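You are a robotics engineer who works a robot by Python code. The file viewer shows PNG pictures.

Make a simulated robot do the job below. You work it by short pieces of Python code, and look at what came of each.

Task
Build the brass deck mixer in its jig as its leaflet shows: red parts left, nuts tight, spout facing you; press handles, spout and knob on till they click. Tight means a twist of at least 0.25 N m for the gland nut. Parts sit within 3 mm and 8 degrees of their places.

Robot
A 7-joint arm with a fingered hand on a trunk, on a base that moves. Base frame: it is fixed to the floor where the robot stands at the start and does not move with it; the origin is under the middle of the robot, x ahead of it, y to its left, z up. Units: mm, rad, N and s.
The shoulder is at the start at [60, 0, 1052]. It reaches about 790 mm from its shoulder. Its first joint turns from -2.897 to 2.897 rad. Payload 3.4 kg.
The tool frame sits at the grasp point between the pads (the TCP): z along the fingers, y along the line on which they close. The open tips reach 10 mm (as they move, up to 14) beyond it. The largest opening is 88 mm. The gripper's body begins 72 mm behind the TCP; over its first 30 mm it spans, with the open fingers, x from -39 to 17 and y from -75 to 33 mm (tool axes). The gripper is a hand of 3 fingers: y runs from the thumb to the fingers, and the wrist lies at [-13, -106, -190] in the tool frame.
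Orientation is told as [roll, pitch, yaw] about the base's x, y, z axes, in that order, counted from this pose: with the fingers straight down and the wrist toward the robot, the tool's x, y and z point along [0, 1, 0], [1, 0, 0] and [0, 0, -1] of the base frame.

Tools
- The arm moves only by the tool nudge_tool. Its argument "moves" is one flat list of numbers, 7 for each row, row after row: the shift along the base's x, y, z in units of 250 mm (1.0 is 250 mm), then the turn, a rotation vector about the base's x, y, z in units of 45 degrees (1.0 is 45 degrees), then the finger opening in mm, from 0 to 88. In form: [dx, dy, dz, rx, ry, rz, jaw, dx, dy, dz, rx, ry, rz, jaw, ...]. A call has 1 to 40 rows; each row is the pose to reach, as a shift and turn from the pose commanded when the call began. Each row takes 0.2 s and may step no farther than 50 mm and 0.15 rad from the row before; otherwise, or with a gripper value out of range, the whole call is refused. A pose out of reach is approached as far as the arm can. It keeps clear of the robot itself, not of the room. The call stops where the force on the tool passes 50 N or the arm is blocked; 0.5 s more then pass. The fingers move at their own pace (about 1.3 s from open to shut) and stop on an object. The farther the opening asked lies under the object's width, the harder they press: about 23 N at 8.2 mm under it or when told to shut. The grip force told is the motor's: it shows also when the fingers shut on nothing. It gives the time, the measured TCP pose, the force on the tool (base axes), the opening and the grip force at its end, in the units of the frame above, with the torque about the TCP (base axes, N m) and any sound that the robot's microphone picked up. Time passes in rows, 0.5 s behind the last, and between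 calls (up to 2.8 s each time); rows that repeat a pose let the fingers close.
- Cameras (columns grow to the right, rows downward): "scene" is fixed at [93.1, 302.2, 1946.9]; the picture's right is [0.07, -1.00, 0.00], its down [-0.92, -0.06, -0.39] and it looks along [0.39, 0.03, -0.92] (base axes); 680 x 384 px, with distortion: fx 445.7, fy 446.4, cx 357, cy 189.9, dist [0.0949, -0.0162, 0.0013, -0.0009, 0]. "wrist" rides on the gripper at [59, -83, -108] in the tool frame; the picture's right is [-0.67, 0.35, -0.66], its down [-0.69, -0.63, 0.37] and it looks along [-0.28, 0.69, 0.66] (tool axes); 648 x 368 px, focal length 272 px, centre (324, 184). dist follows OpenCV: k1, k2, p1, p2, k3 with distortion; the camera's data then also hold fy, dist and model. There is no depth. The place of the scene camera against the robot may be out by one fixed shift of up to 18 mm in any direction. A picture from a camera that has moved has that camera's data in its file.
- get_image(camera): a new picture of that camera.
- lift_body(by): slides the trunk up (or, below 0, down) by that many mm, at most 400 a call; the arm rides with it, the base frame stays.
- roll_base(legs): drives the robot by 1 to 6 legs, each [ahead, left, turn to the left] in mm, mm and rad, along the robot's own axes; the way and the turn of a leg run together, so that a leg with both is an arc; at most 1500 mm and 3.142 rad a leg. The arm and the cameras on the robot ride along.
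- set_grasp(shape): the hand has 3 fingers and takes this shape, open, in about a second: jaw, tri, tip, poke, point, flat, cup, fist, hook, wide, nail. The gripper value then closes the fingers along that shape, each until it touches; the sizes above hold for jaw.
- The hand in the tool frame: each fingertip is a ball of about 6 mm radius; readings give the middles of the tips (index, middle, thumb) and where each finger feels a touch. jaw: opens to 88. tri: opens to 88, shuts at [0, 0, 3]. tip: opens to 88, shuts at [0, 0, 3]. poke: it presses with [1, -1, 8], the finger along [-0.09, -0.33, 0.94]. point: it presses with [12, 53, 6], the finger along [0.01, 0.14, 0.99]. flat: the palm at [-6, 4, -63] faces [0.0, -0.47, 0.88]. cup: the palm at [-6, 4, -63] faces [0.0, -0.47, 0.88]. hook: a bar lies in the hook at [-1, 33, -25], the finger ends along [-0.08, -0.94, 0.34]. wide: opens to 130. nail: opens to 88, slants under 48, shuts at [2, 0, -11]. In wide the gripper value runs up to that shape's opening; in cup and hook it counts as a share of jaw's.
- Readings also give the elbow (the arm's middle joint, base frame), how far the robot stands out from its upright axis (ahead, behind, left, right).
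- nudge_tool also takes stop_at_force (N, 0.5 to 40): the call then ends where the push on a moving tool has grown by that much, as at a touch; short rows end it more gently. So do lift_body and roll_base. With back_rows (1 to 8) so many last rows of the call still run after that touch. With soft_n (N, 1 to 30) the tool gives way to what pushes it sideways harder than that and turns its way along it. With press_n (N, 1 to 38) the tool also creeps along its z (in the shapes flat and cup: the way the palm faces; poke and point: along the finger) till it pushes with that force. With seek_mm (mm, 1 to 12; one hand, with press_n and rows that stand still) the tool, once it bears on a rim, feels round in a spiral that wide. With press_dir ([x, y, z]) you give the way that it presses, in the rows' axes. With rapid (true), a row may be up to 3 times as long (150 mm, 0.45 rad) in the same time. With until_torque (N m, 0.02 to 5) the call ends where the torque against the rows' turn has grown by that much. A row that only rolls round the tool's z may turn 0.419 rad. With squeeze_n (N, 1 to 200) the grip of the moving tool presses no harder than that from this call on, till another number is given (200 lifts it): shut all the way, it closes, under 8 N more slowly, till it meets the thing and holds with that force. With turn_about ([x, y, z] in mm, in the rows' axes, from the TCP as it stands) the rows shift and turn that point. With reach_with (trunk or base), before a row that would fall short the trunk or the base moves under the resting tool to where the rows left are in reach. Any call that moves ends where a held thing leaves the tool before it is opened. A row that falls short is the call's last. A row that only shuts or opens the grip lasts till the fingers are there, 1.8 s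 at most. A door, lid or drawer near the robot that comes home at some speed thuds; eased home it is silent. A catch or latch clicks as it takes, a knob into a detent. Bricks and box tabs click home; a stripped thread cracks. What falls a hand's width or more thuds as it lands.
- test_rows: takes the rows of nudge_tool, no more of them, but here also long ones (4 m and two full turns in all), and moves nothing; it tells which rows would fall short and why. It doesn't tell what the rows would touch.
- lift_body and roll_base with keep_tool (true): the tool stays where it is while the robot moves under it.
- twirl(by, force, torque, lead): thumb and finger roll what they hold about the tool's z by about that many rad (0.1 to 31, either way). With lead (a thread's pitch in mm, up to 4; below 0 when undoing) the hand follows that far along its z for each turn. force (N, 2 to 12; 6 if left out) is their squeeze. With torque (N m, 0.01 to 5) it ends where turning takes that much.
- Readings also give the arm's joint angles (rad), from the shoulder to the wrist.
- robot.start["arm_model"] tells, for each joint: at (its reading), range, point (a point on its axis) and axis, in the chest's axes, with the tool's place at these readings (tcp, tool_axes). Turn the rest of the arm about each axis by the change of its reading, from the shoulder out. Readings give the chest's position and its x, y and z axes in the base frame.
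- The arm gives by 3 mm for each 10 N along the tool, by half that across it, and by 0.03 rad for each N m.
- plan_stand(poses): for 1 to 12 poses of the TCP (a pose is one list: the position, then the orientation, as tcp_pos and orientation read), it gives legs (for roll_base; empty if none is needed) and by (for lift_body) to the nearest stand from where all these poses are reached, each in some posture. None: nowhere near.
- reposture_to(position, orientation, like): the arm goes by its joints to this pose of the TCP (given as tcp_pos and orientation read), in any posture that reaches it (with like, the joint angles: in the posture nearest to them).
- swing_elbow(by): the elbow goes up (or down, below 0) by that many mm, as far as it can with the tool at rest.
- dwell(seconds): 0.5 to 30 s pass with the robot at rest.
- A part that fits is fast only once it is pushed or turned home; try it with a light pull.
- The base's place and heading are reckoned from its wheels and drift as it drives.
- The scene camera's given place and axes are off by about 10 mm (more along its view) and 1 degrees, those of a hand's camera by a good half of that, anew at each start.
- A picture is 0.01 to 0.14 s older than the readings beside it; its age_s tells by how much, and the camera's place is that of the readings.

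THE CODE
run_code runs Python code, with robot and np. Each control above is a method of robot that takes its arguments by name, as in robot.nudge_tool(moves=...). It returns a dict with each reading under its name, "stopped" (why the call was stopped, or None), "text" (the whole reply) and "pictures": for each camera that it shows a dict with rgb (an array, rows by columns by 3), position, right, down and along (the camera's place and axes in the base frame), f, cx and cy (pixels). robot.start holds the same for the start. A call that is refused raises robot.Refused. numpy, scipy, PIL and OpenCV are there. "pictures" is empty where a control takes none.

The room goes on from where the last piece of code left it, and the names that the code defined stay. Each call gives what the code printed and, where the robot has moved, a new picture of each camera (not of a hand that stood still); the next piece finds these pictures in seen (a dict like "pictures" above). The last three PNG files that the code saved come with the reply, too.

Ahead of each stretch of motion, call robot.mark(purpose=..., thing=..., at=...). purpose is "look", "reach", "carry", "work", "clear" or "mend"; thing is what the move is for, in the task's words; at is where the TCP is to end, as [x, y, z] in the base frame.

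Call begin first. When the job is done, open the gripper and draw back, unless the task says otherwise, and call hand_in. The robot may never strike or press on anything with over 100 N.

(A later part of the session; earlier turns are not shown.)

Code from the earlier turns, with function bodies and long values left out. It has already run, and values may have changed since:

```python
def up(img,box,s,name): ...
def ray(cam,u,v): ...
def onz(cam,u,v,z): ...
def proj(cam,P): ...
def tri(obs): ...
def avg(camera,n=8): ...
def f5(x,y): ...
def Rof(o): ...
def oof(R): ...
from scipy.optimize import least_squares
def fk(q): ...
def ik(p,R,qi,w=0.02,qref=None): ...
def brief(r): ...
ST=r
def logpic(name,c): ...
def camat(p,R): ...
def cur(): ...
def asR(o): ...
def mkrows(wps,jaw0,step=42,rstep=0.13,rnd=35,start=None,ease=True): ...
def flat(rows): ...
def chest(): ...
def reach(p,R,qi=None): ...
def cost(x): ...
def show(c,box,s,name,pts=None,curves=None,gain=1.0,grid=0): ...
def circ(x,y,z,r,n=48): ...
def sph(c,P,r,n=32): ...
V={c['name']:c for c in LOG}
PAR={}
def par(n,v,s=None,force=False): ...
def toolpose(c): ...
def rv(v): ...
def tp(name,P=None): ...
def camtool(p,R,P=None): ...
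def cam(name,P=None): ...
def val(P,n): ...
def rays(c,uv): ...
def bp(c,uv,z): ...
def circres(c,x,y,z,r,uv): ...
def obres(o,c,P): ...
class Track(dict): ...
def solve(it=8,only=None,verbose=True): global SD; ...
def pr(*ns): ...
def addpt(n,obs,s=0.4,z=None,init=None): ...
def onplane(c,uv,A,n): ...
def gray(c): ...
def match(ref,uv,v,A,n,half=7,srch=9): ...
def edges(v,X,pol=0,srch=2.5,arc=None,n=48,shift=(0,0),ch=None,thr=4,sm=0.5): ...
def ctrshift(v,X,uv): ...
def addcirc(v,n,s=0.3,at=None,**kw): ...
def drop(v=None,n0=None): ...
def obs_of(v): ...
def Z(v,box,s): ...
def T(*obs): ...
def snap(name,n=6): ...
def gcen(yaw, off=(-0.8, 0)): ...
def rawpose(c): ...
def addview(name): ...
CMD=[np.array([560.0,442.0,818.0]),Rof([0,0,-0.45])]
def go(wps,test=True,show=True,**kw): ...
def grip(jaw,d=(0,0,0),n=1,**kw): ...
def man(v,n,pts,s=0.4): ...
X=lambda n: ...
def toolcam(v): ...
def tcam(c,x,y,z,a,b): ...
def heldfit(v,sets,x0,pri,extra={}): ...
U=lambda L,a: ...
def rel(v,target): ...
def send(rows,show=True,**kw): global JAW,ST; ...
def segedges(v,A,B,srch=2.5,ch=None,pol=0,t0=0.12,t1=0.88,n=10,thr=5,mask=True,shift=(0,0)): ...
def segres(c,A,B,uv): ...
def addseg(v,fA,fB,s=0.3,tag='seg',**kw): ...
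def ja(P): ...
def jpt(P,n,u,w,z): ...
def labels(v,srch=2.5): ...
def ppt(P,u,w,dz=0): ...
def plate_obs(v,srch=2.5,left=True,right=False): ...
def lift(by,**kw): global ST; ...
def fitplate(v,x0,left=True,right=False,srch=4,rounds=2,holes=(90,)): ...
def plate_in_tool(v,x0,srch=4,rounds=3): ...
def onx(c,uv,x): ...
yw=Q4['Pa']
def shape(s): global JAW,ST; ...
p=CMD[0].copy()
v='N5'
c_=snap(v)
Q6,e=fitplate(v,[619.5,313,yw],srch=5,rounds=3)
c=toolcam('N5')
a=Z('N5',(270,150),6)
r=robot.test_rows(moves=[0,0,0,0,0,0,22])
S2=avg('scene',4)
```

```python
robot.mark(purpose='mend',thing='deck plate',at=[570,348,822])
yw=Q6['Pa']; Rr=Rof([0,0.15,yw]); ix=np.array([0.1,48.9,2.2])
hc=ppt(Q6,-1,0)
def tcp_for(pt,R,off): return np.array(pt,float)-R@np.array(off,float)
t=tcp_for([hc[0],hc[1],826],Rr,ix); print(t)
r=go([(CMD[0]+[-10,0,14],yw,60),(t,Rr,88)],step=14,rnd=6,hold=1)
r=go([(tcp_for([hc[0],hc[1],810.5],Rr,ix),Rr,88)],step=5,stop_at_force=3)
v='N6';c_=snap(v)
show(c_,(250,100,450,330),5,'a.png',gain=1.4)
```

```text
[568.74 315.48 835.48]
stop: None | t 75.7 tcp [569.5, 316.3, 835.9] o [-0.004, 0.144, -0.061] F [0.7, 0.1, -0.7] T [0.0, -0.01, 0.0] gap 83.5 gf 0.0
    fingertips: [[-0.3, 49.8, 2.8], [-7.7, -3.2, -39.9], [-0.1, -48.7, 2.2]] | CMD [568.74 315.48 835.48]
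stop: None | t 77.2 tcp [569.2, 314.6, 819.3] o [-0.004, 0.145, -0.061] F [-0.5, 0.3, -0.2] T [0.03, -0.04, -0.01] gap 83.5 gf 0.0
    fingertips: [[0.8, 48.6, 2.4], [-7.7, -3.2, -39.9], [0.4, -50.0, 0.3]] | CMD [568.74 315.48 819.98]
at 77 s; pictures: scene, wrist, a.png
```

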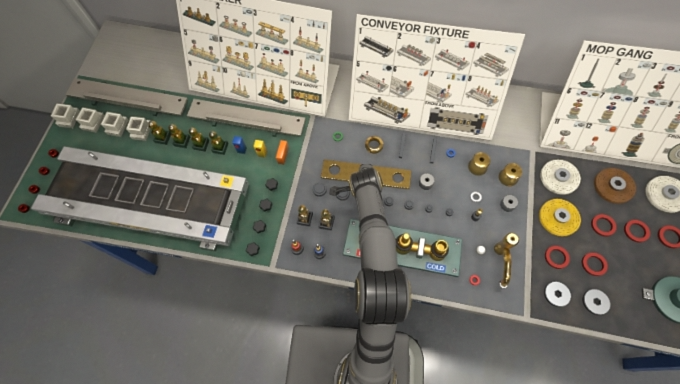

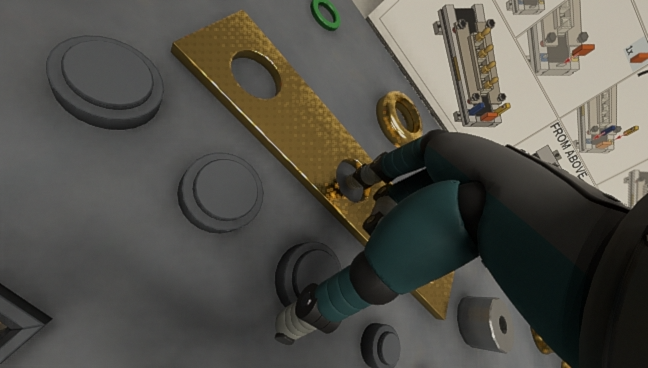

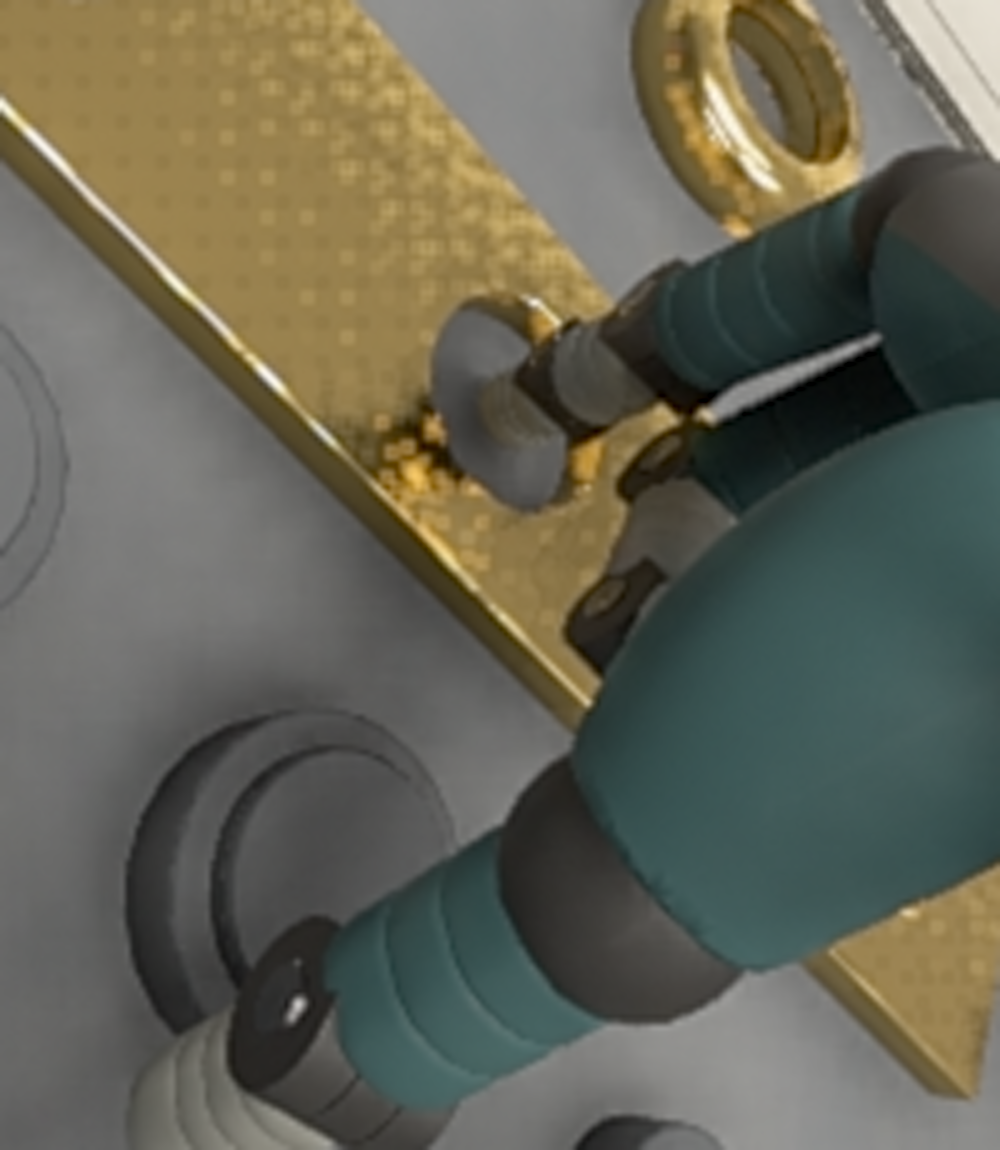

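```python
p=CMD[0].copy(); d=np.array([0.11,0.994,0])
r=go([(p+d*33+[0,0,-0.5],Rr,88)],step=6,stop_at_force=12)
v='N7';c_=snap(v)
addcirc(v,('g2x','g2y','gz','bossr'),pol=-1,srch=2.5,arc=(30,220),thr=2); solve(it=3,verbose=False)
Q7,e=fitplate(v,[Q6['Px']+2,Q6['Py']+21.5,yw],srch=6,rounds=3)
show(cam(v),(100,0,480,368),3,'a.png',gain=1.4,curves=[e]+[proj(cam(v),circ(*ppt(Q7,0,w),15.7)) for w in(-90,0,90)])
```

```text
stop: None | t 79.4 tcp [572.4, 345.1, 819.3] o [-0.007, 0.145, -0.07] F [0.5, -4.6, -0.2] T [-0.03, -0.03, -0.28] gap 87.8 gf 0.0
    fingertips: [[1.6, 49.9, 1.6], [-7.7, -3.2, -39.9], [0.4, -50.0, 0.3]] | touch: [[5.2, 50.1, 2.5], -, -] | CMD [572.37 348.28 819.48]
[619.14 331.62] -0.057 rms 0.11 [13, 14, 14]
at 79 s; pictures: scene, wrist, a.png
```

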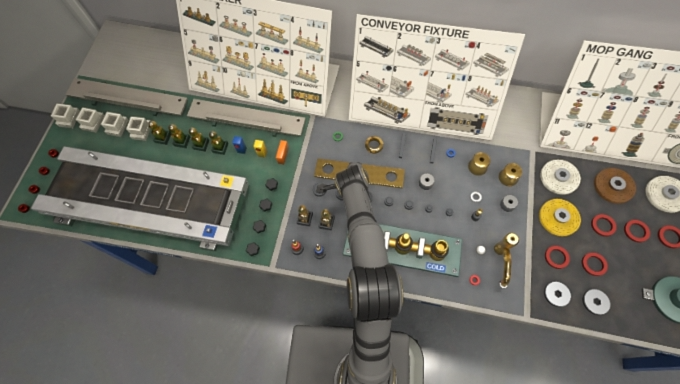

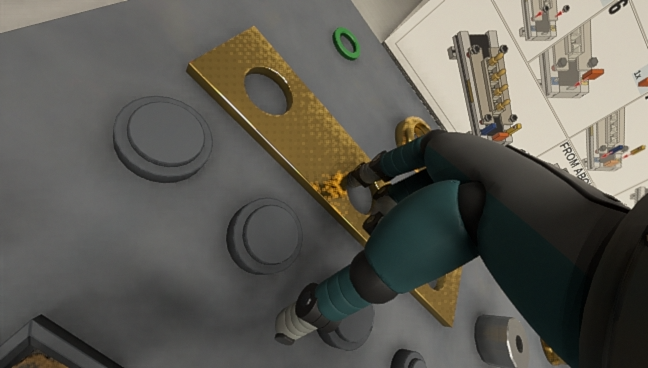

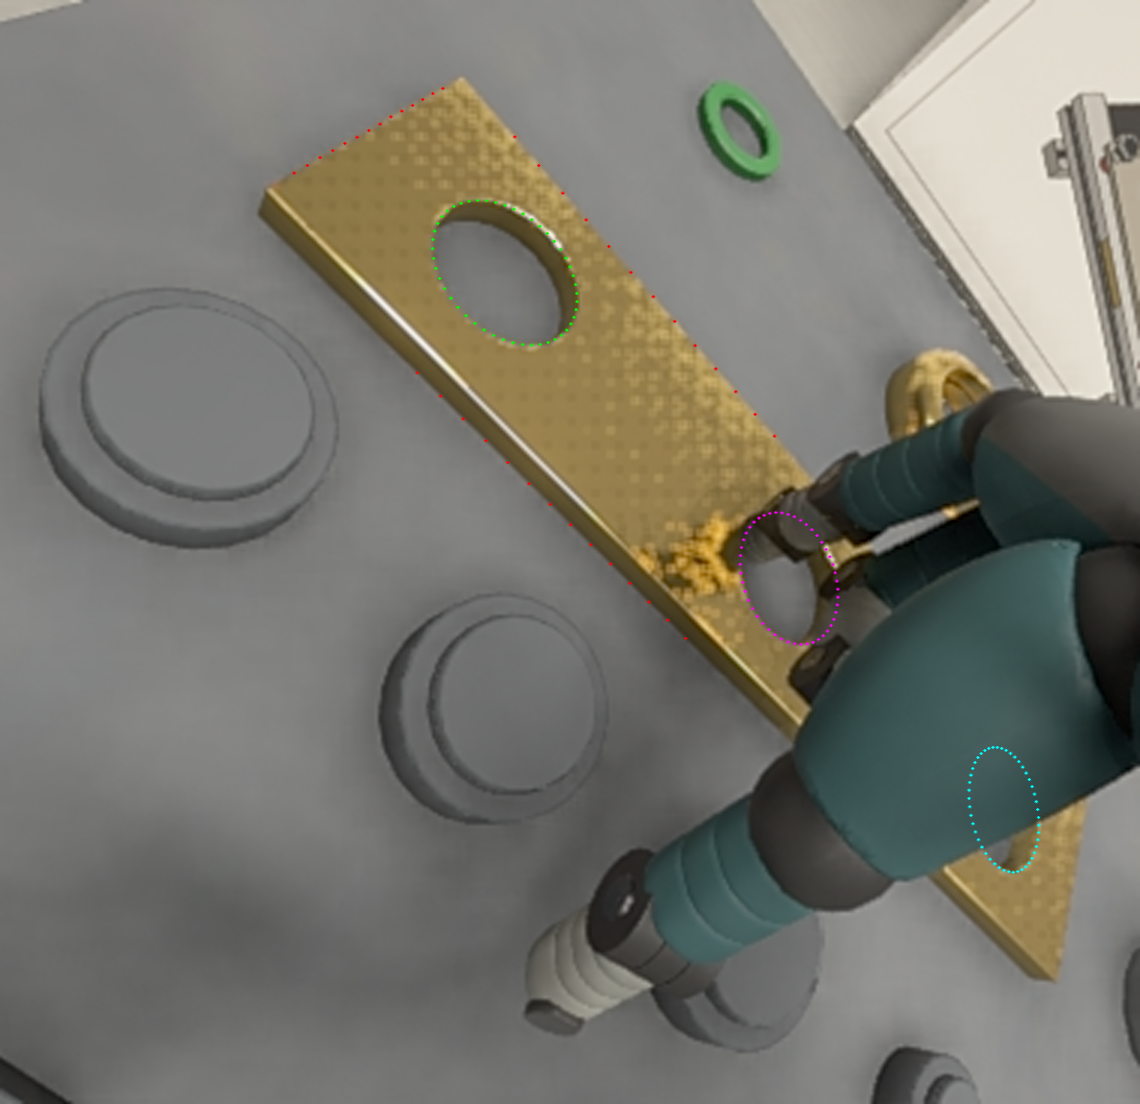

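```python
p=CMD[0].copy(); yw=-0.085
web=ppt(Q7,-21.7,0); t=tcp_for(web,asR(yw),[2.3,0,0])+[0.3,-0.2,0]
robot.mark(purpose='mend',thing='deck plate',at=[597,331,797])
r=go([(p-d*7,Rr,88),(p-d*9+[0,0,13],Rr,88),(np.r_[t[:2],826],yw,22),(np.r_[t[:2],811],yw,22)],step=9,rnd=4,hold=1)
v='N8';c_=snap(v)
addcirc(v,('g2x','g2y','gz','bossr'),pol=-1,srch=2.5,arc=(30,220),thr=2); solve(it=3,verbose=False)
Q8,e=fitplate(v,[Q7['Px'],Q7['Py'],Q7['Pa']],srch=4,rounds=2)
p,R=tp(v); print('web in tool',R.T@(ppt(Q8,-21.7,0)-p),p,CMD[0])
show(cam(v),(240,140,420,340),5,'a.png',gain=1.4,curves=[proj(cam(v),circ(*ppt(Q8,0,0),15.7))]+[sph(cam(v),p+R@np.array(t_),5) for t_ in ST['fingertips']])
```

```text
stop: None | t 82.0 tcp [597.7, 330.3, 809.6] o [-0.002, -0.002, -0.082] F [0.5, 0.2, -0.3] T [0.02, 0.02, 0.01] gap 21.8 gf 0.0
    fingertips: [[2.1, 16.0, -11.2], [-6.7, -3.3, -39.6], [1.3, -17.3, -12.2]] | CMD [597.58 330.37 811.  ]
[619.42 332.05] -0.0568 rms 0.12 [14, 14, 14]
web in tool [ 3.24  0.9  -1.15] [596.59 330.12 810.09] [597.58 330.37 811.  ]
at 82 s; pictures: scene, wrist, a.png
```

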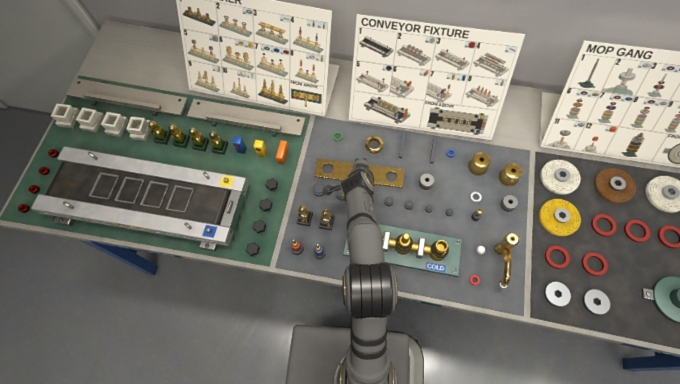

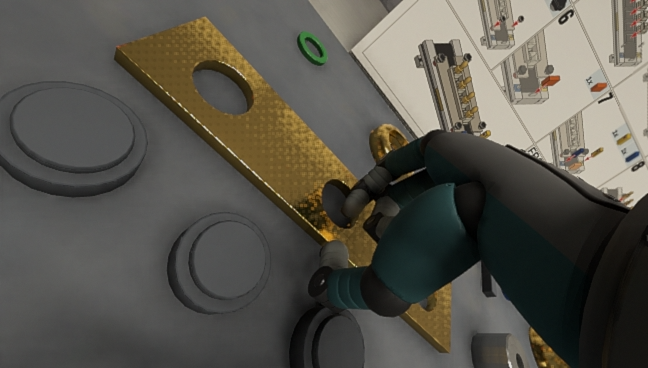

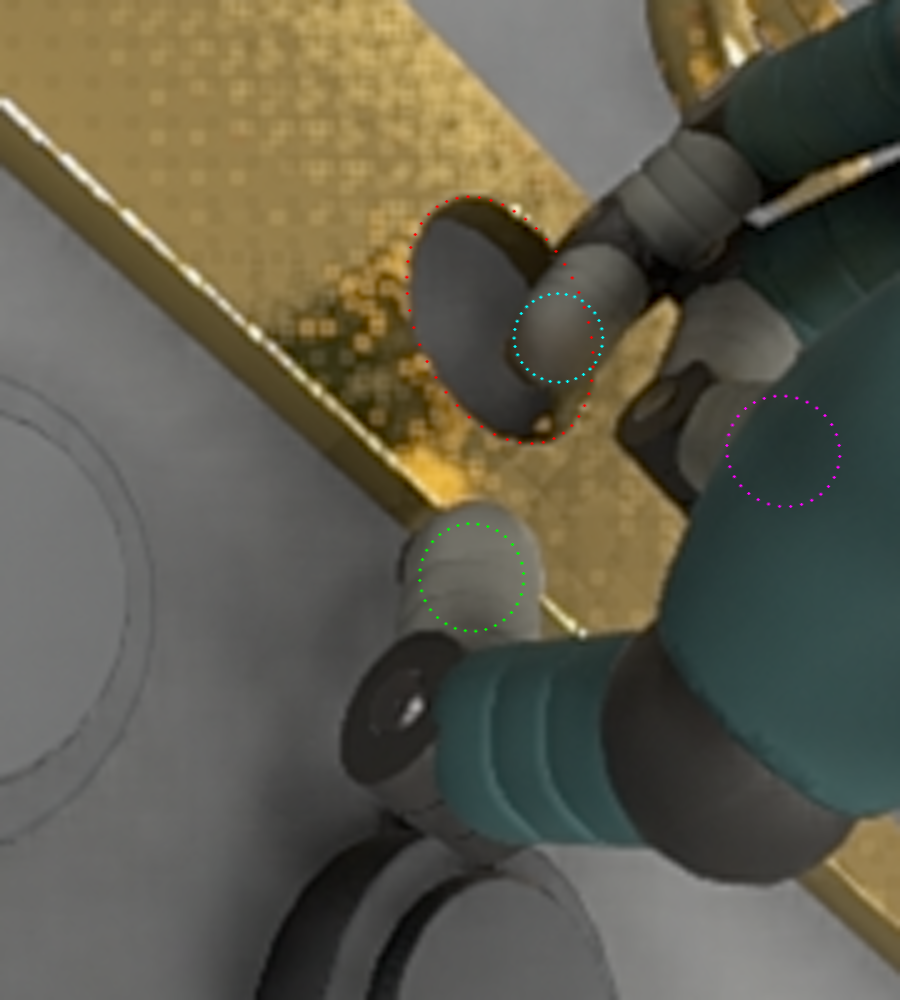

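```python
t=CMD[0]+CMD[1]@np.array([1.2,0.3,0])
r=go([(np.r_[t[:2],793],yw,22)],step=5,stop_at_force=3)
r=grip(22,n=2,press_n=4,show=False)
r=grip(0,n=5,press_n=4,squeeze_n=16)
v='N9';c_=snap(v)
show(c_,(270,150,420,320),6,'a.png',gain=1.5)
x,e,hs,ptf=plate_in_tool(v,np.array([2,21.5,-13,0,0,-0.028]),srch=5)
```

```text
stop: stopped in row 5: the force on the tool changed by as much as was asked; the commanded pose now lies on the row's line, as far along as the tool got | t 83.5 tcp [598.9, 330.6, 798.5] o [-0.002, -0.002, -0.082] F [0.1, 0.6, 0.3] T [-0.01, -0.03, 0.01] gap 21.8 gf 0.1
    fingertips: [[2.7, 17.0, -9.8], [-8.5, -2.4, -40.2], [1.3, -17.3, -12.2]] | touch: [[5.0, 14.3, -3.8], -, -] | CMD [597.85 331.18 798.53]
stop: None | t 86.2 tcp [600.1, 331.5, 797.6] o [-0.003, -0.003, -0.082] F [2.6, 1.6, 3.2] T [0.01, -0.01, 0.04] gap 7.9 gf 15.9
    mean force: [2.62, -0.46, 3.78] | fingertips: [[3.3, 7.9, -10.5], [-8.3, -3.8, -45.1], [2.3, -13.0, -11.3]] | touch: [[1.4, 4.9, -5.8], -, [-0.3, -7.8, -8.5]] | CMD [597.85 331.18 797.6 ]
plate in tool [  2.62  20.44 -12.79] [  1.74   5.49 -26.25] rms 0.27 [14, 14, 14] [15, 9]
at 86 s; pictures: scene, wrist, a.png
```

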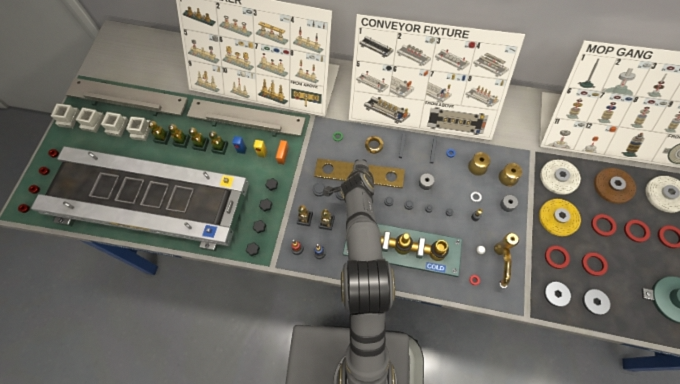

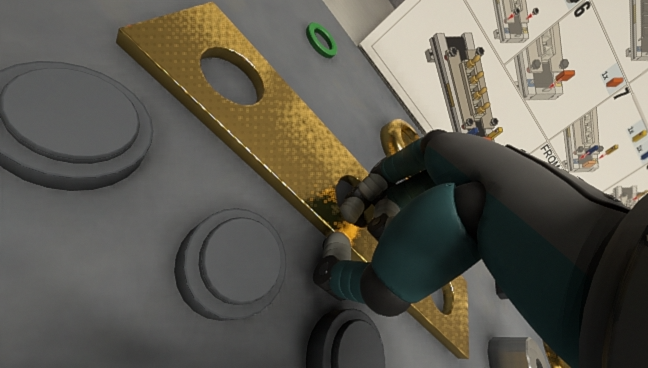

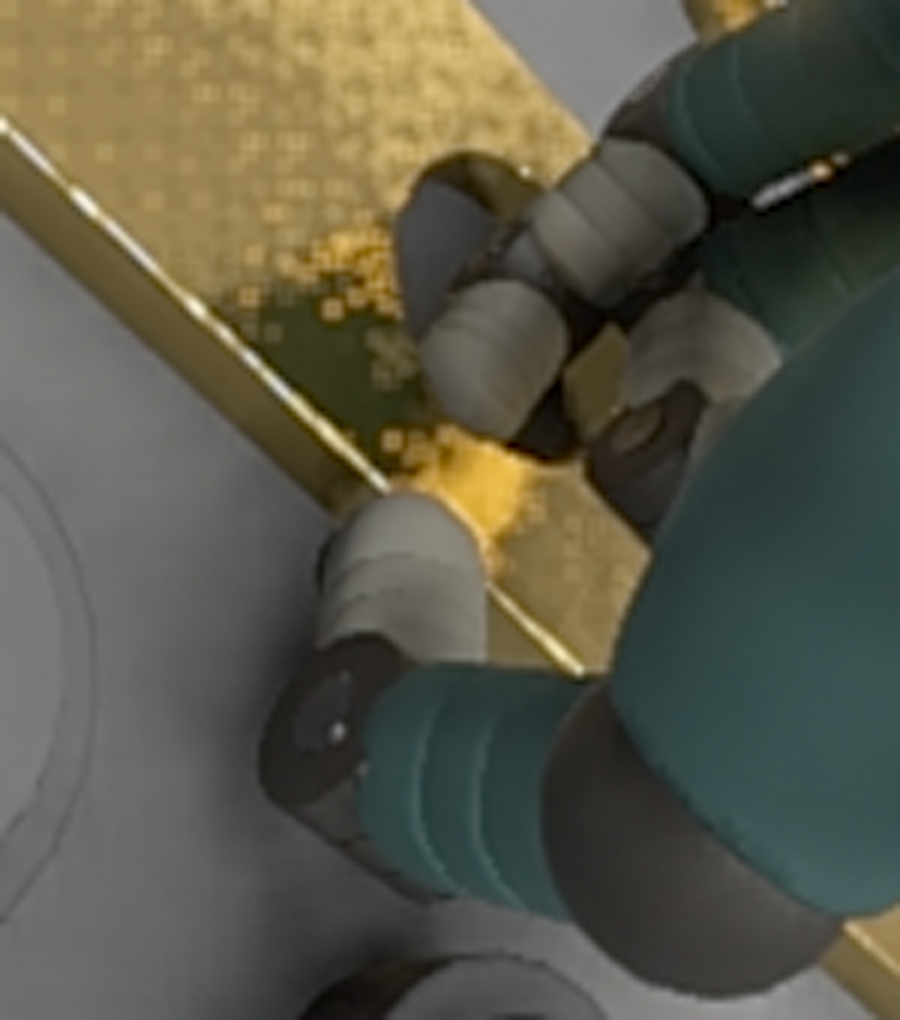

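```python
robot.mark(purpose='mend',thing='deck plate',at=[530,341,812])
Etool=np.array([2.6,48.3,-5.2]); Pa_=Q8['Pa']; ax=np.array([-np.sin(Pa_),np.cos(Pa_),0])
R_0=CMD[1].copy(); E0=CMD[0]+[1.2,0,0]+R_0@Etool; print(E0)
def hinge(E,th,dyaw=0):
    R=rv([0,0,dyaw])@rv(ax*th)@R_0; return (np.array(E)-R@Etool,R,0)
r=go([hinge(E0,0.07),hinge(E0,0.14)],step=3,rstep=0.04,rnd=0.1,hold=2,squeeze_n=20)
v='T1';c_=snap(v)
show(c_,(270,150,420,320),6,'a.png',gain=1.5)
x,e,hs,ptf=plate_in_tool(v,np.array([2.6,20.5,-12.8,0,0,-0.028]),srch=5)
```

```text
[647.4  329.67 802.8 ]
stop: None | t 87.7 tcp [600.0, 330.7, 802.3] o [-0.001, 0.136, -0.083] F [0.0, -2.2, -2.4] T [0.01, -0.11, 0.02] gap 7.0 gf 20.1
    mean force: [0.35, -1.54, -2.66] | fingertips: [[3.3, 7.9, -10.5], [-7.1, -2.0, -49.2], [2.3, -13.0, -11.3]] | touch: [[0.7, 3.6, -6.3], -, [1.1, -8.9, -10.1]] | CMD [598.8  331.19 804.4 ]
plate in tool [  3.07  19.39 -13.7 ] [-64.73   0.76 -25.22] rms 0.31 [14, 14, 12] [15, 9]
at 88 s; pictures: scene, wrist, a.png
```

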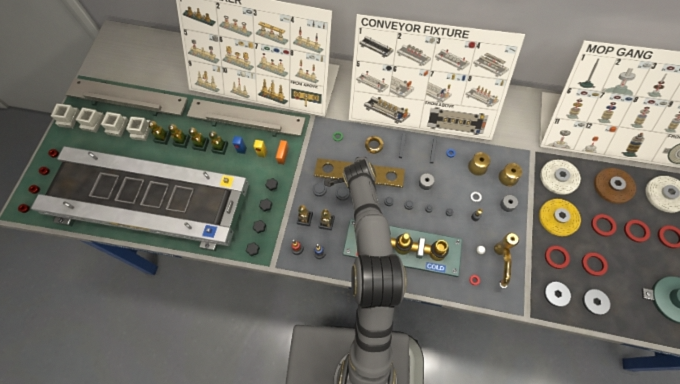

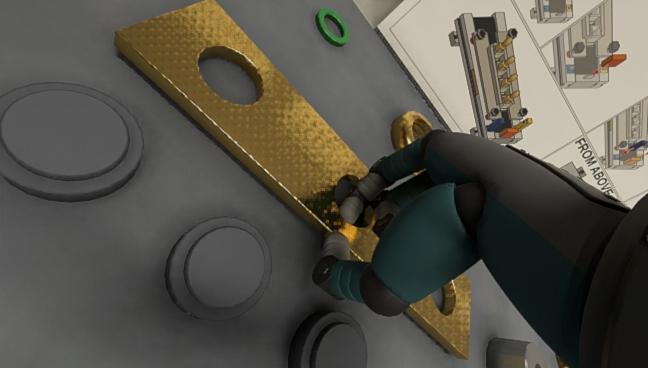

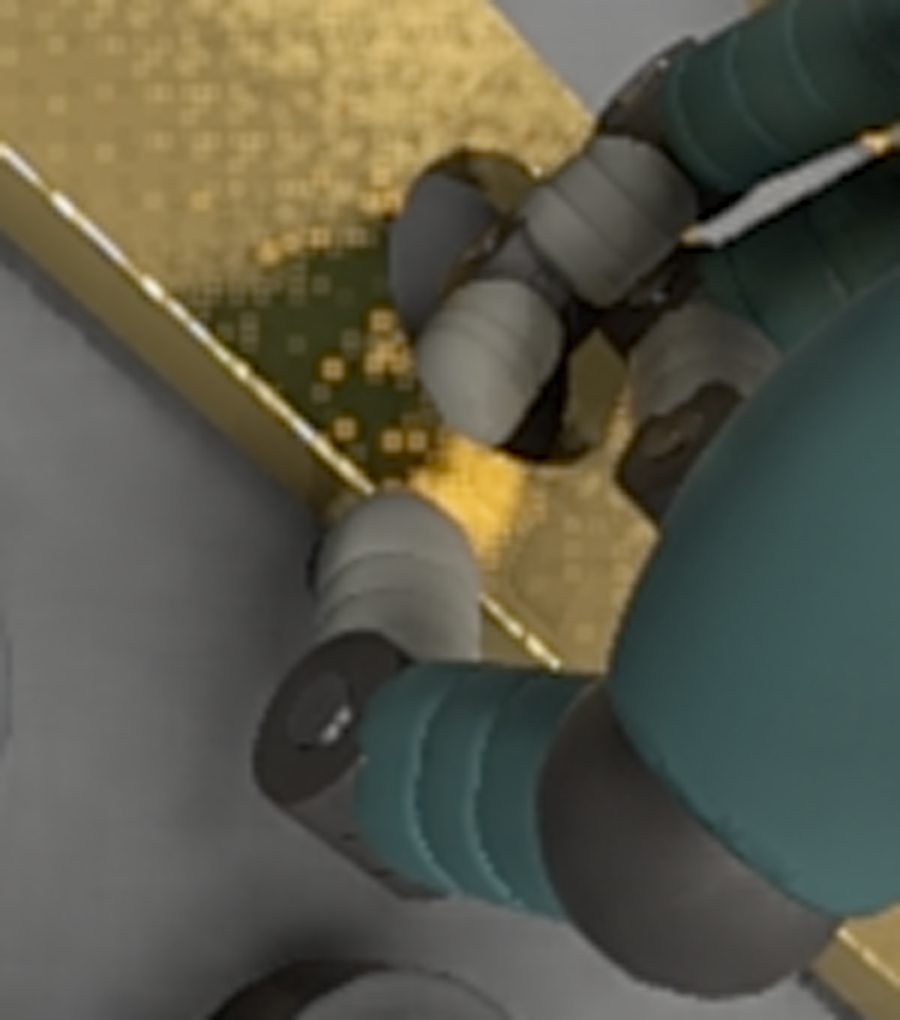

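```python
G0=np.array([(PAR['g2x']+PAR['g3x'])/2,(PAR['g2y']+PAR['g3y'])/2,0]); ga=np.arctan2(PAR['g1x']-PAR['g3x'],PAR['g1y']-PAR['g3y']); n_=np.array([np.cos(ga),-np.sin(ga),0]); w_=np.array([np.sin(ga),np.cos(ga),0])
dy=-ga-Pa_; print(ga,dy,(E0-G0)@n_,(E0-G0)@w_)
Eat=lambda u,z=E0[2]+2.3:G0+n_*u-w_*1.0+[0,0,z]
r=go([hinge(Eat(95),0.28,dy*0.1),hinge(Eat(80),0.45,dy*0.35),hinge(Eat(58),0.57,dy*0.8),hinge(Eat(38),0.6,dy)],step=6,rstep=0.06,rnd=0.1,hold=1,stop_at_force=12)
v='T2';c_=snap(v)
x,e,hs,ptf=plate_in_tool(v,np.array([3,19.5,-13,-0.02,0,-0.028]),srch=6,rounds=4)
show(c_,(0,0,500,368),2,'a.png',gain=1.5,curves=[e]+hs)
p,R=tp(v)
def plate_world(x,p,R):
    C=p+R@x[:3]; M=R@rv(x[3:6]); E=p+R@ptf(x,27.9,0,7.7)
    print('centre',C,'u',round((C-G0)@n_,1),'w',round((C-G0)@w_,1),'orient',oof(M).round(3).tolist(),'E u,z',round((E-G0)@n_,1),round(E[2],1)); return C,M
C,M=plate_world(x,p,R)
```

```text
0.10918626388964835 -0.05239469921867953 97.95467183702067 -1.0065151537446468
stop: None | t 91.2 tcp [545.5, 338.6, 826.1] o [-0.023, 0.597, -0.145] F [1.7, -0.7, -4.8] T [0.02, 0.01, 0.04] gap 6.6 gf 20.2
    fingertips: [[3.2, 8.2, -10.0], [-7.1, -2.0, -49.2], [2.6, -11.5, -12.0]] | touch: [[0.4, 3.8, -6.0], -, [1.7, -8.9, -8.4]] | CMD [545.08 339.65 828.11]
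plate in tool [  3.17  16.08 -16.81] [-67.73 -15.65 -55.98] rms 0.77 [4, 4] [13]
centre [568.31 338.59 830.82] u 18.4 w -0.8 orient [-0.003, 0.529, -0.078] E u,z 38.5 810.1
at 91 s; pictures: scene, wrist, a.png
```

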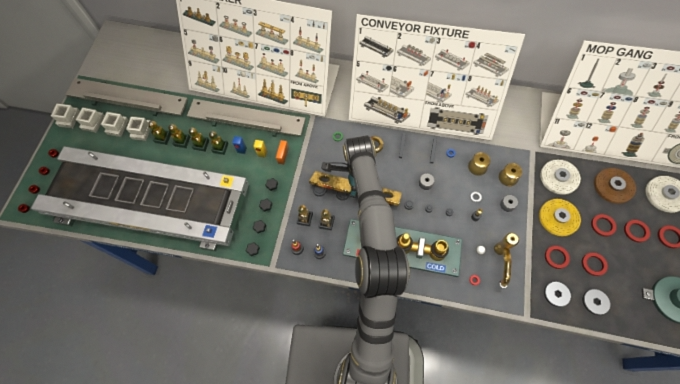

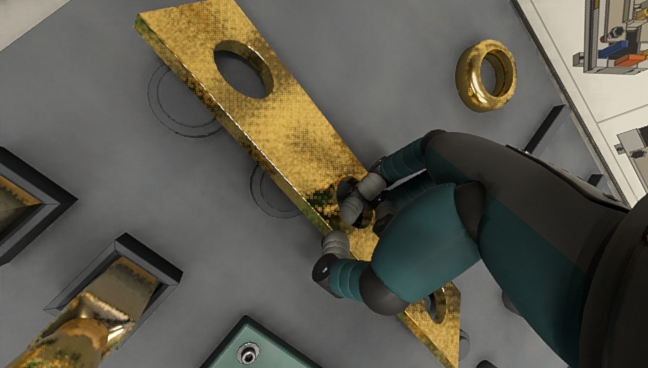

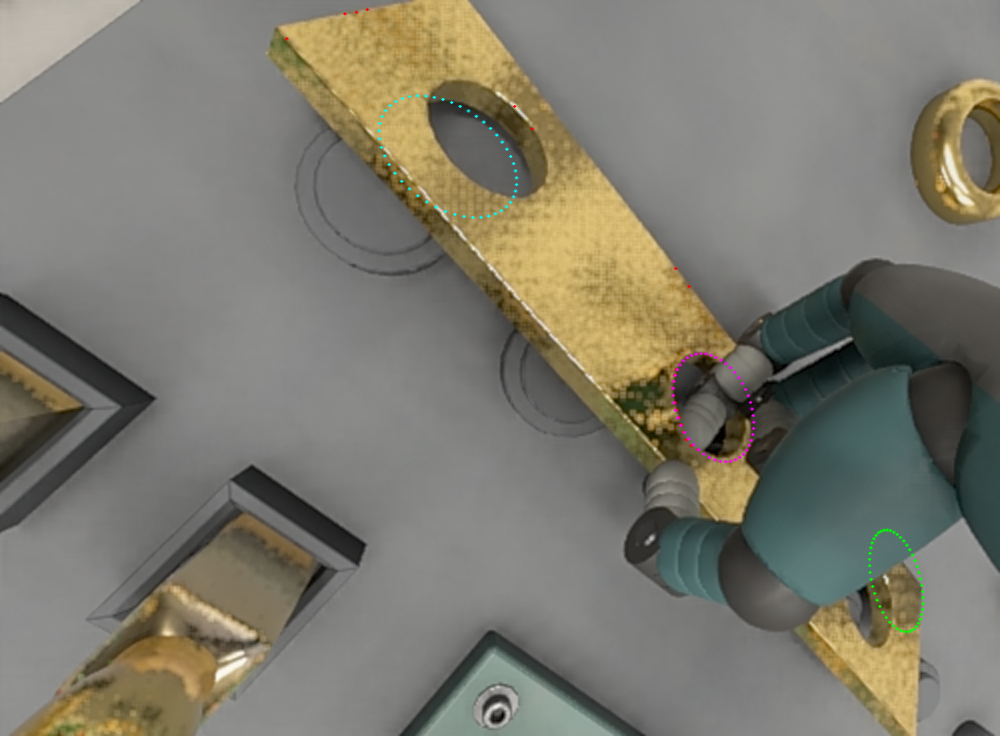

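```python
def plate_init(v,obs,x0):
    c=toolcam(v)
    f=lambda x:np.concatenate([proj(c,x[:3]+rv(x[3:6])@np.array([s,u,dz]))[0]-uv for (u,s,dz),uv in obs]+[(x[:3]-x0[:3])/3])
    s=least_squares(f,x0,x_scale=[1,1,1,.01,.01,.01]); print(s.x,np.abs(s.fun).max()); return s.x
x=plate_init(v,[((-27.9,124.8,0),(139,13.5)),((-27.9,124.8,7.5),(134,26)),((0,90,0),(244.5,69)),((27.9,-124.8,0),(459.5,291)),((-27.9,-124.8,0),(458,368))],np.array([3,19.5,-13,0,0,0.]))
x,e,hs,ptf=plate_in_tool(v,x,srch=3,rounds=3)
show(c_,(0,0,500,368),2,'a.png',gain=1.5,curves=[e]+hs+[proj(c_,circ(PAR[g+'x'],PAR[g+'y'],PAR['gz'],PAR['bossr'])) for g in ['g1','g2','g3']])
C,M=plate_world(x,p,R)
```

```text
[  2.57  22.07 -11.2    0.02   0.04   0.04] 0.8555298409444833
plate in tool [  1.59  20.11 -12.21] [-15.23  49.67  38.13] rms 0.37 [14, 14, 7] [15, 12]
centre [568.84 336.82 824.79] u 19.1 w -2.5 orient [0.001, 0.581, -0.191] E u,z 38.1 803.0
at 91 s; pictures: a.png
```

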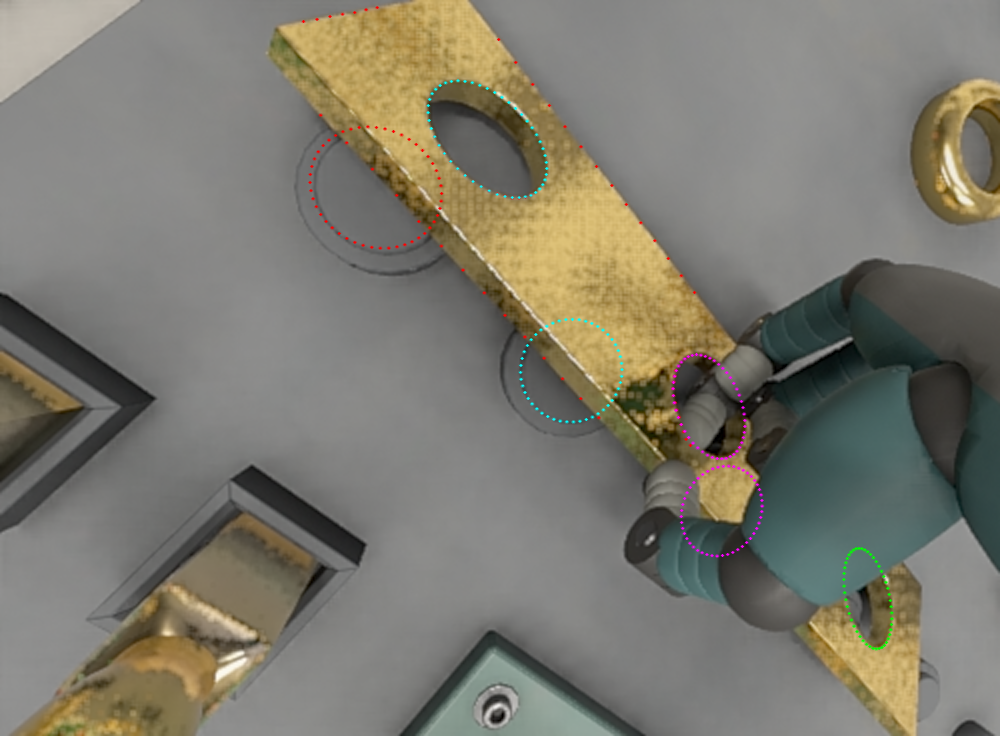

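```python
rim=G0+n_*14.3-w_*1.0+[0,0,817.9]
Es=lambda th,s:rim+s*(n_*np.cos(th)-np.array([0,0,1.])*np.sin(th))
r=go([hinge(Es(0.58,24.5),0.58,dy+0.01),hinge(Es(0.45,23),0.45,dy+0.02),hinge(Es(0.25,20.5),0.25,dy+0.03),hinge(Es(0.1,18),0.1,dy+0.03),hinge(Es(0,15.5),0.0,dy+0.03)],step=5,rstep=0.055,rnd=0.1,hold=1,stop_at_force=22)
v='T3';c_=snap(v);p,R=tp(v)
try:
    x,e,hs,ptf=plate_in_tool(v,np.array([2,20,-13,0,0,0.06]),srch=8,rounds=4)
    show(c_,(0,0,500,368),2,'a.png',gain=1.5,curves=[e]+hs); C,M=plate_world(x,p,R)
except Exception as ex: print(ex)
```

```text
stop: None | t 94.4 tcp [532.9, 338.1, 814.1] o [-0.001, 0.002, -0.111] F [1.2, -0.6, -1.4] T [0.0, -0.04, -0.02] gap 6.5 gf 20.3
    fingertips: [[3.2, 8.2, -10.0], [-7.1, -2.0, -49.2], [2.9, -11.9, -11.8]] | touch: [[0.3, 4.6, -6.1], -, [-0.1, -7.9, -8.1]] | CMD [531.35 339.69 812.7 ]
plate in tool [  2.39  19.64 -12.07] [-4.38 -1.02 -2.63] rms 0.3 [14, 14, 14] [15, 13]
centre [552.46 337.62 825.56] u 2.7 w -3.4 orient [-0.002, -0.003, -0.109] E u,z 30.6 817.9
at 94 s; pictures: scene, wrist, a.png
```

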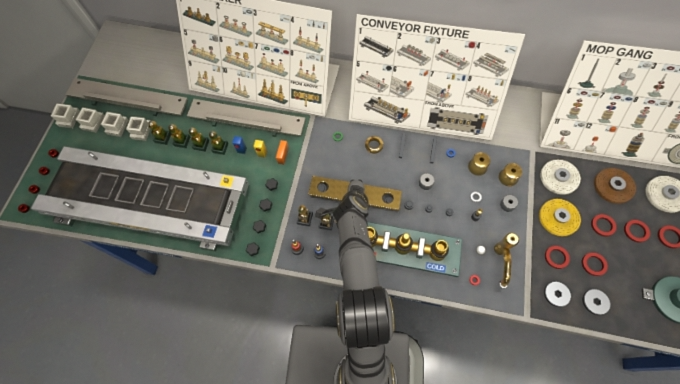

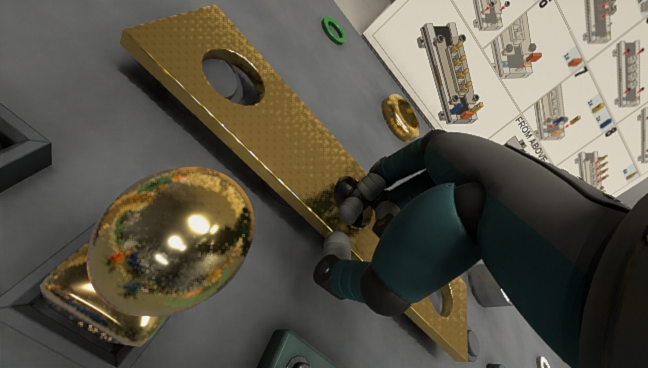

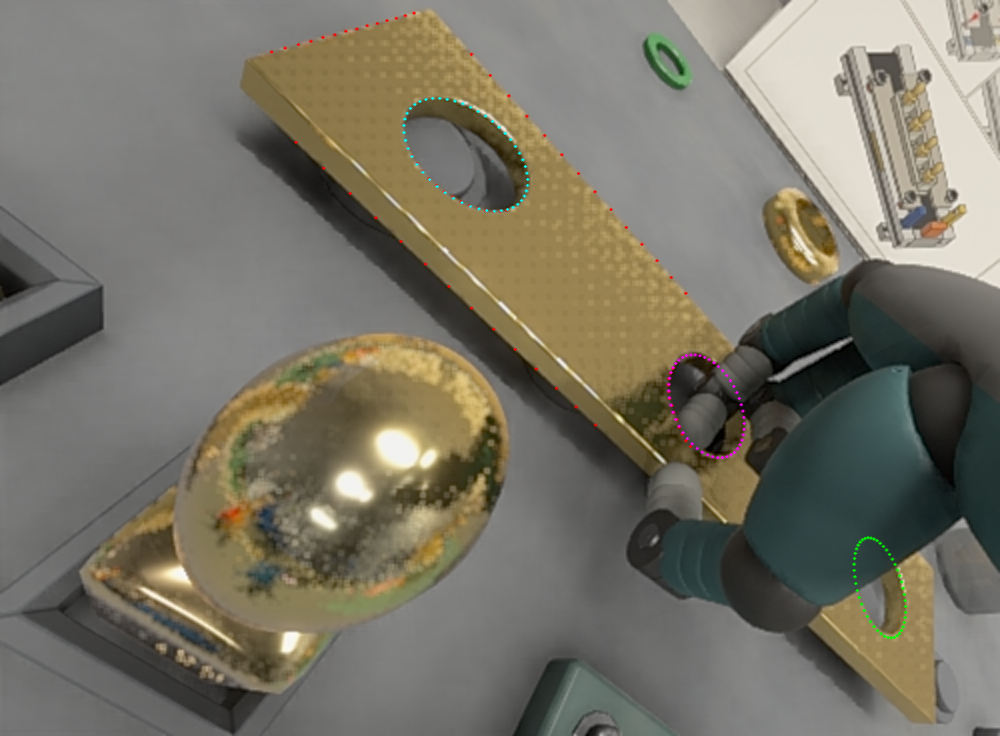

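```python
r=grip(18,d=(0.5,0,-0.5),show=False)
robot.mark(purpose='reach',thing='deck plate',at=[553,339,820])
yw=-0.109; p=CMD[0].copy(); t=np.array([C[0],C[1],0])-gcen(yw,(-1,-0.5))
r=go([(p+[0,0,18],yw,18),(np.r_[t[:2],848],yw,18)],step=14,rnd=6,show=False)
r=shape('jaw')
r=go([(np.r_[t[:2],838],yw,66)],step=10,jaw0=66,hold=1)
v='J1';c_=snap(v);p,R=tp(v)
x,e,hs,ptf=plate_in_tool(v,np.array([-1,-0.5,12.5,0,0,0.]),srch=5,rounds=3)
show(c_,(0,0,500,368),2,'a.png',gain=1.5,curves=[e]+hs); C,M=plate_world(x,p,R); print(p,CMD[0])
```

```text
stop: None | t 98.5 tcp [554.9, 339.0, 846.1] o [-0.001, 0.002, -0.111] F [0.3, 0.2, 0.0] T [-0.01, 0.02, 0.03] gap 79.9 gf 0.0
[[4.0, 47.1, 2.8], [-8.8, 42.5, 3.8], [-0.6, -47.7, 1.6]]
stop: None | t 99.7 tcp [554.4, 338.0, 837.0] o [-0.001, 0.002, -0.111] F [1.2, -0.6, 0.7] T [-0.05, -0.01, 0.0] gap 70.2 gf 0.1
    fingertips: [[5.1, 42.9, 4.5], [-9.1, 39.5, 2.7], [0.1, -39.6, 3.4]] | CMD [553.07 338.56 838.  ]
plate in tool [ 0.23 -0.88 12.35] [-2.84  0.79 -7.57] rms 0.2 [14, 14, 14] [16, 13]
centre [552.63 338.73 824.73] u 2.8 w -2.3 orient [0.0, -0.002, -0.103] E u,z 30.7 817.1
[553.48 338.41 837.08] [553.07 338.56 838.  ]
at 100 s; pictures: scene, wrist, a.png
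```

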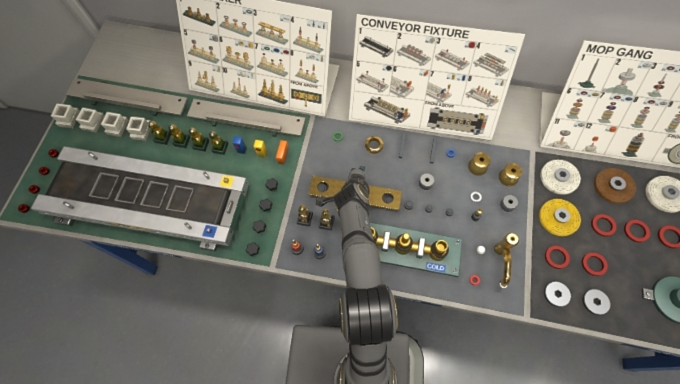

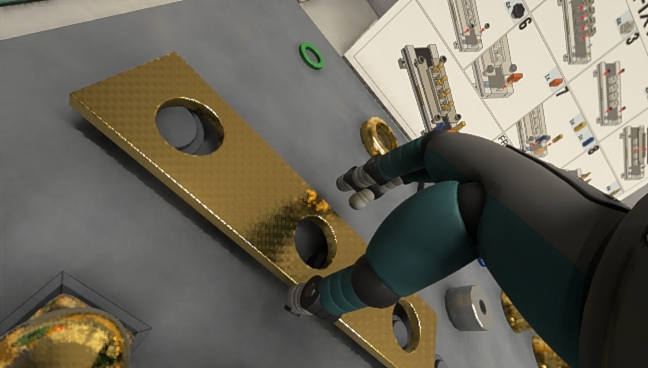

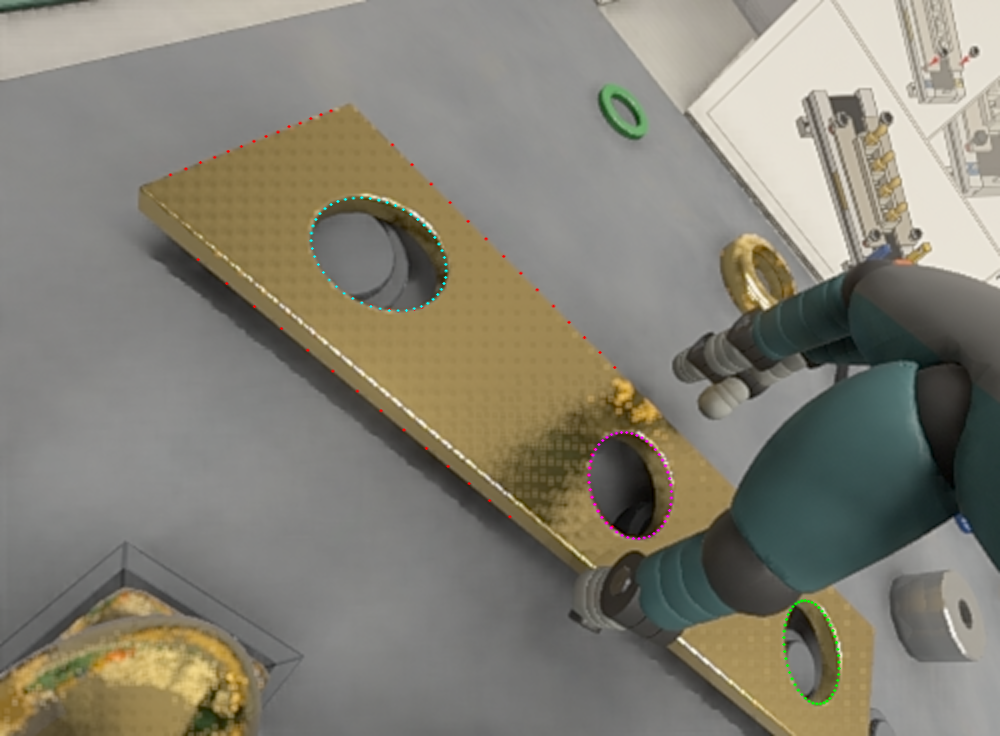

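```python
yw=-0.105
t=CMD[0]+CMD[1]@np.array([1.2,-0.4,16.9])
r=go([(t,yw,66)],step=8,stop_at_force=4)
r=grip(0,squeeze_n=24)
v='J2';c_=snap(v)
x,e,hs,ptf=plate_in_tool(v,np.array([-1,-0.5,-4.5,0,0,0.]),srch=5,rounds=3)
show(c_,(250,150,410,340),5,'a.png',gain=1.5)
```

```text
stop: stopped in row 4: the force on the tool changed by as much as was asked; the commanded pose now lies on the row's line, as far along as the tool got | t 101.0 tcp [553.6, 339.9, 830.7] o [-0.001, 0.002, -0.111] F [-0.1, -0.6, 0.8] T [-0.02, 0.0, 0.01] gap 66.5 gf 13.1
    fingertips: [[4.1, 40.9, 4.1], [-9.0, 37.7, 2.9], [-0.3, -38.0, 2.4]] | CMD [552.96 339.09 830.73]
stop: None | t 103.2 tcp [553.5, 337.5, 832.6] o [-0.001, -0.003, -0.11] F [1.5, 0.2, 4.0] T [-0.02, -0.01, 0.0] gap 43.1 gf 9.0
    mean force: [0.4, -0.02, 1.54] | fingertips: [[5.4, 26.9, 3.3], [-9.3, 28.7, 3.6], [0.0, -25.2, 2.6]] | touch: [[5.8, 27.4, 9.6], [-11.9, 28.2, 9.8], [-4.2, -27.4, 8.9]] | CMD [552.96 339.09 830.73]
plate in tool [-1.  -0.5 -4.5] [-24.36 -82.91  25.03] rms 0.57 [12] []
at 103 s; pictures: scene, wrist, a.png
```

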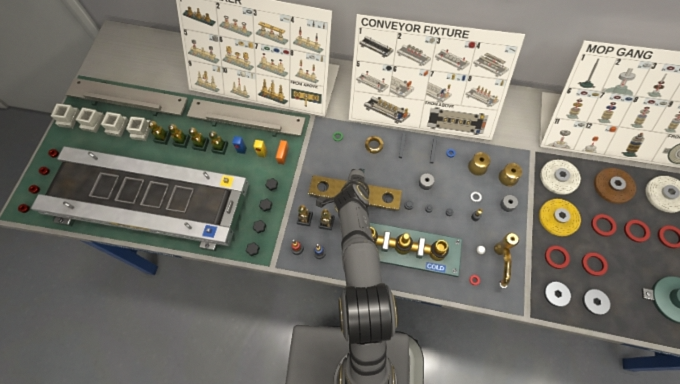

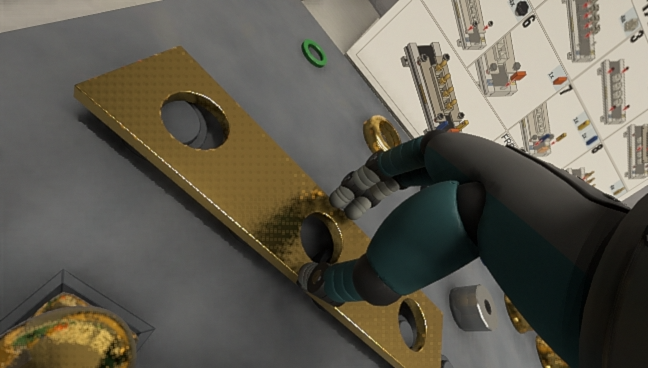

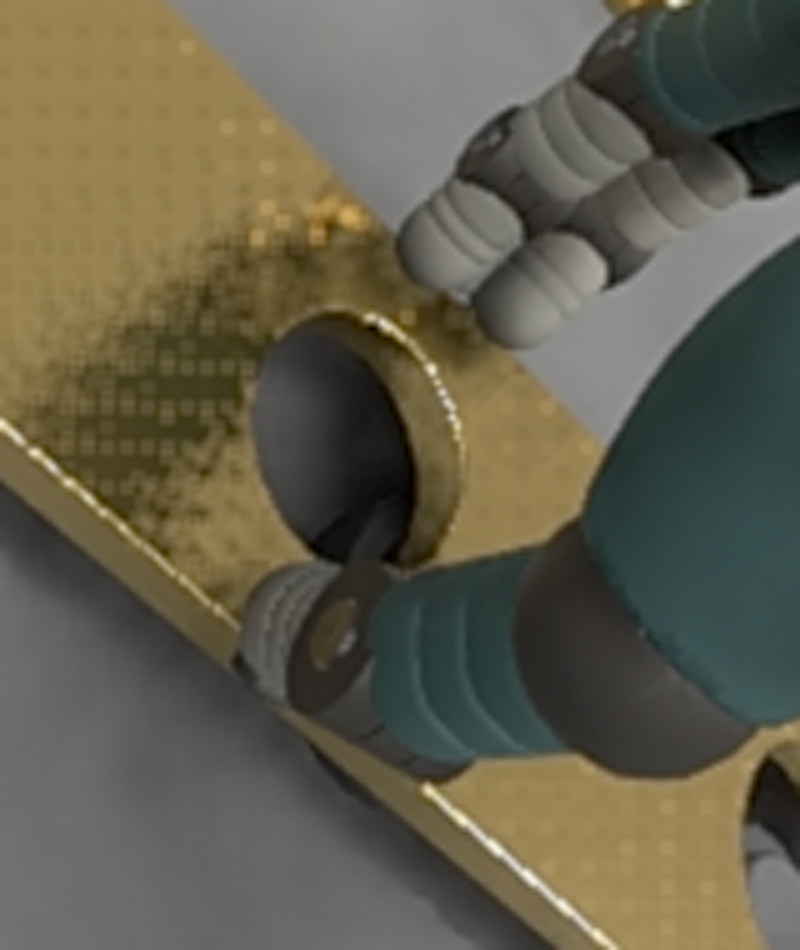

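```python
robot.mark(purpose='mend',thing='deck plate',at=[553,339,820])
r=grip(68,d=(0,0,2.5),n=3)
v='J3';c_=snap(v);p,R=tp(v)
x,e,hs,ptf=plate_in_tool(v,np.array([-1,-0.5,9,0,0,0.]),srch=5,rounds=3); C,M=plate_world(x,p,R); print(p,CMD[0])
t=CMD[0]+CMD[1]@np.array([x[0]+1,x[1]+0.5,x[2]+4.5])
r=go([(t,yw,68)],step=6,stop_at_force=7)
v='J4';c_=snap(v);p,R=tp(v)
x,e,hs,ptf=plate_in_tool(v,np.array([-1,-0.5,-4.5,0,0,0.]),srch=5,rounds=3); C,M=plate_world(x,p,R); print(p,CMD[0])
show(c_,(250,150,410,340),5,'a.png',gain=1.5)
```

```text
stop: None | t 104.2 tcp [553.0, 337.7, 832.9] o [-0.001, 0.0, -0.112] F [-0.5, 0.6, -0.5] T [-0.01, -0.06, 0.0] gap 69.6 gf 0.0
    mean force: [0.15, -0.33, 0.03] | fingertips: [[5.2, 41.4, 4.0], [-9.6, 39.8, 2.5], [-0.4, -41.1, 2.6]] | CMD [552.96 339.09 833.23]
plate in tool [-0.12  0.57  7.83] [-1.4  -1.14 -4.16] rms 0.18 [14, 14, 14] [16, 13]
centre [554.05 337.61 825.2 ] u 4.3 w -3.3 orient [-0.002, -0.001, -0.107] E u,z 32.2 817.5
[553.49 337.8  833.03] [552.96 339.09 833.23]
stop: None | t 105.4 tcp [554.6, 338.7, 820.4] o [-0.002, 0.001, -0.103] F [-0.5, 0.4, 0.0] T [0.01, -0.04, 0.02] gap 69.9 gf 0.1
    fingertips: [[4.5, 39.5, 4.1], [-9.6, 39.8, 2.5], [-0.4, -41.1, 2.6]] | CMD [554.12 339.85 820.9 ]
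plate in tool [-0.68 -0.43 -4.29] [-1.61 -0.34  5.32] rms 0.23 [14, 14, 14] [16, 12]
centre [553.89 338.57 824.74] u 4.0 w -2.3 orient [-0.002, -0.001, -0.107] E u,z 31.9 817.1
[554.38 339.2  820.45] [554.12 339.85 820.9 ]
at 105 s; pictures: scene, wrist, a.png
```

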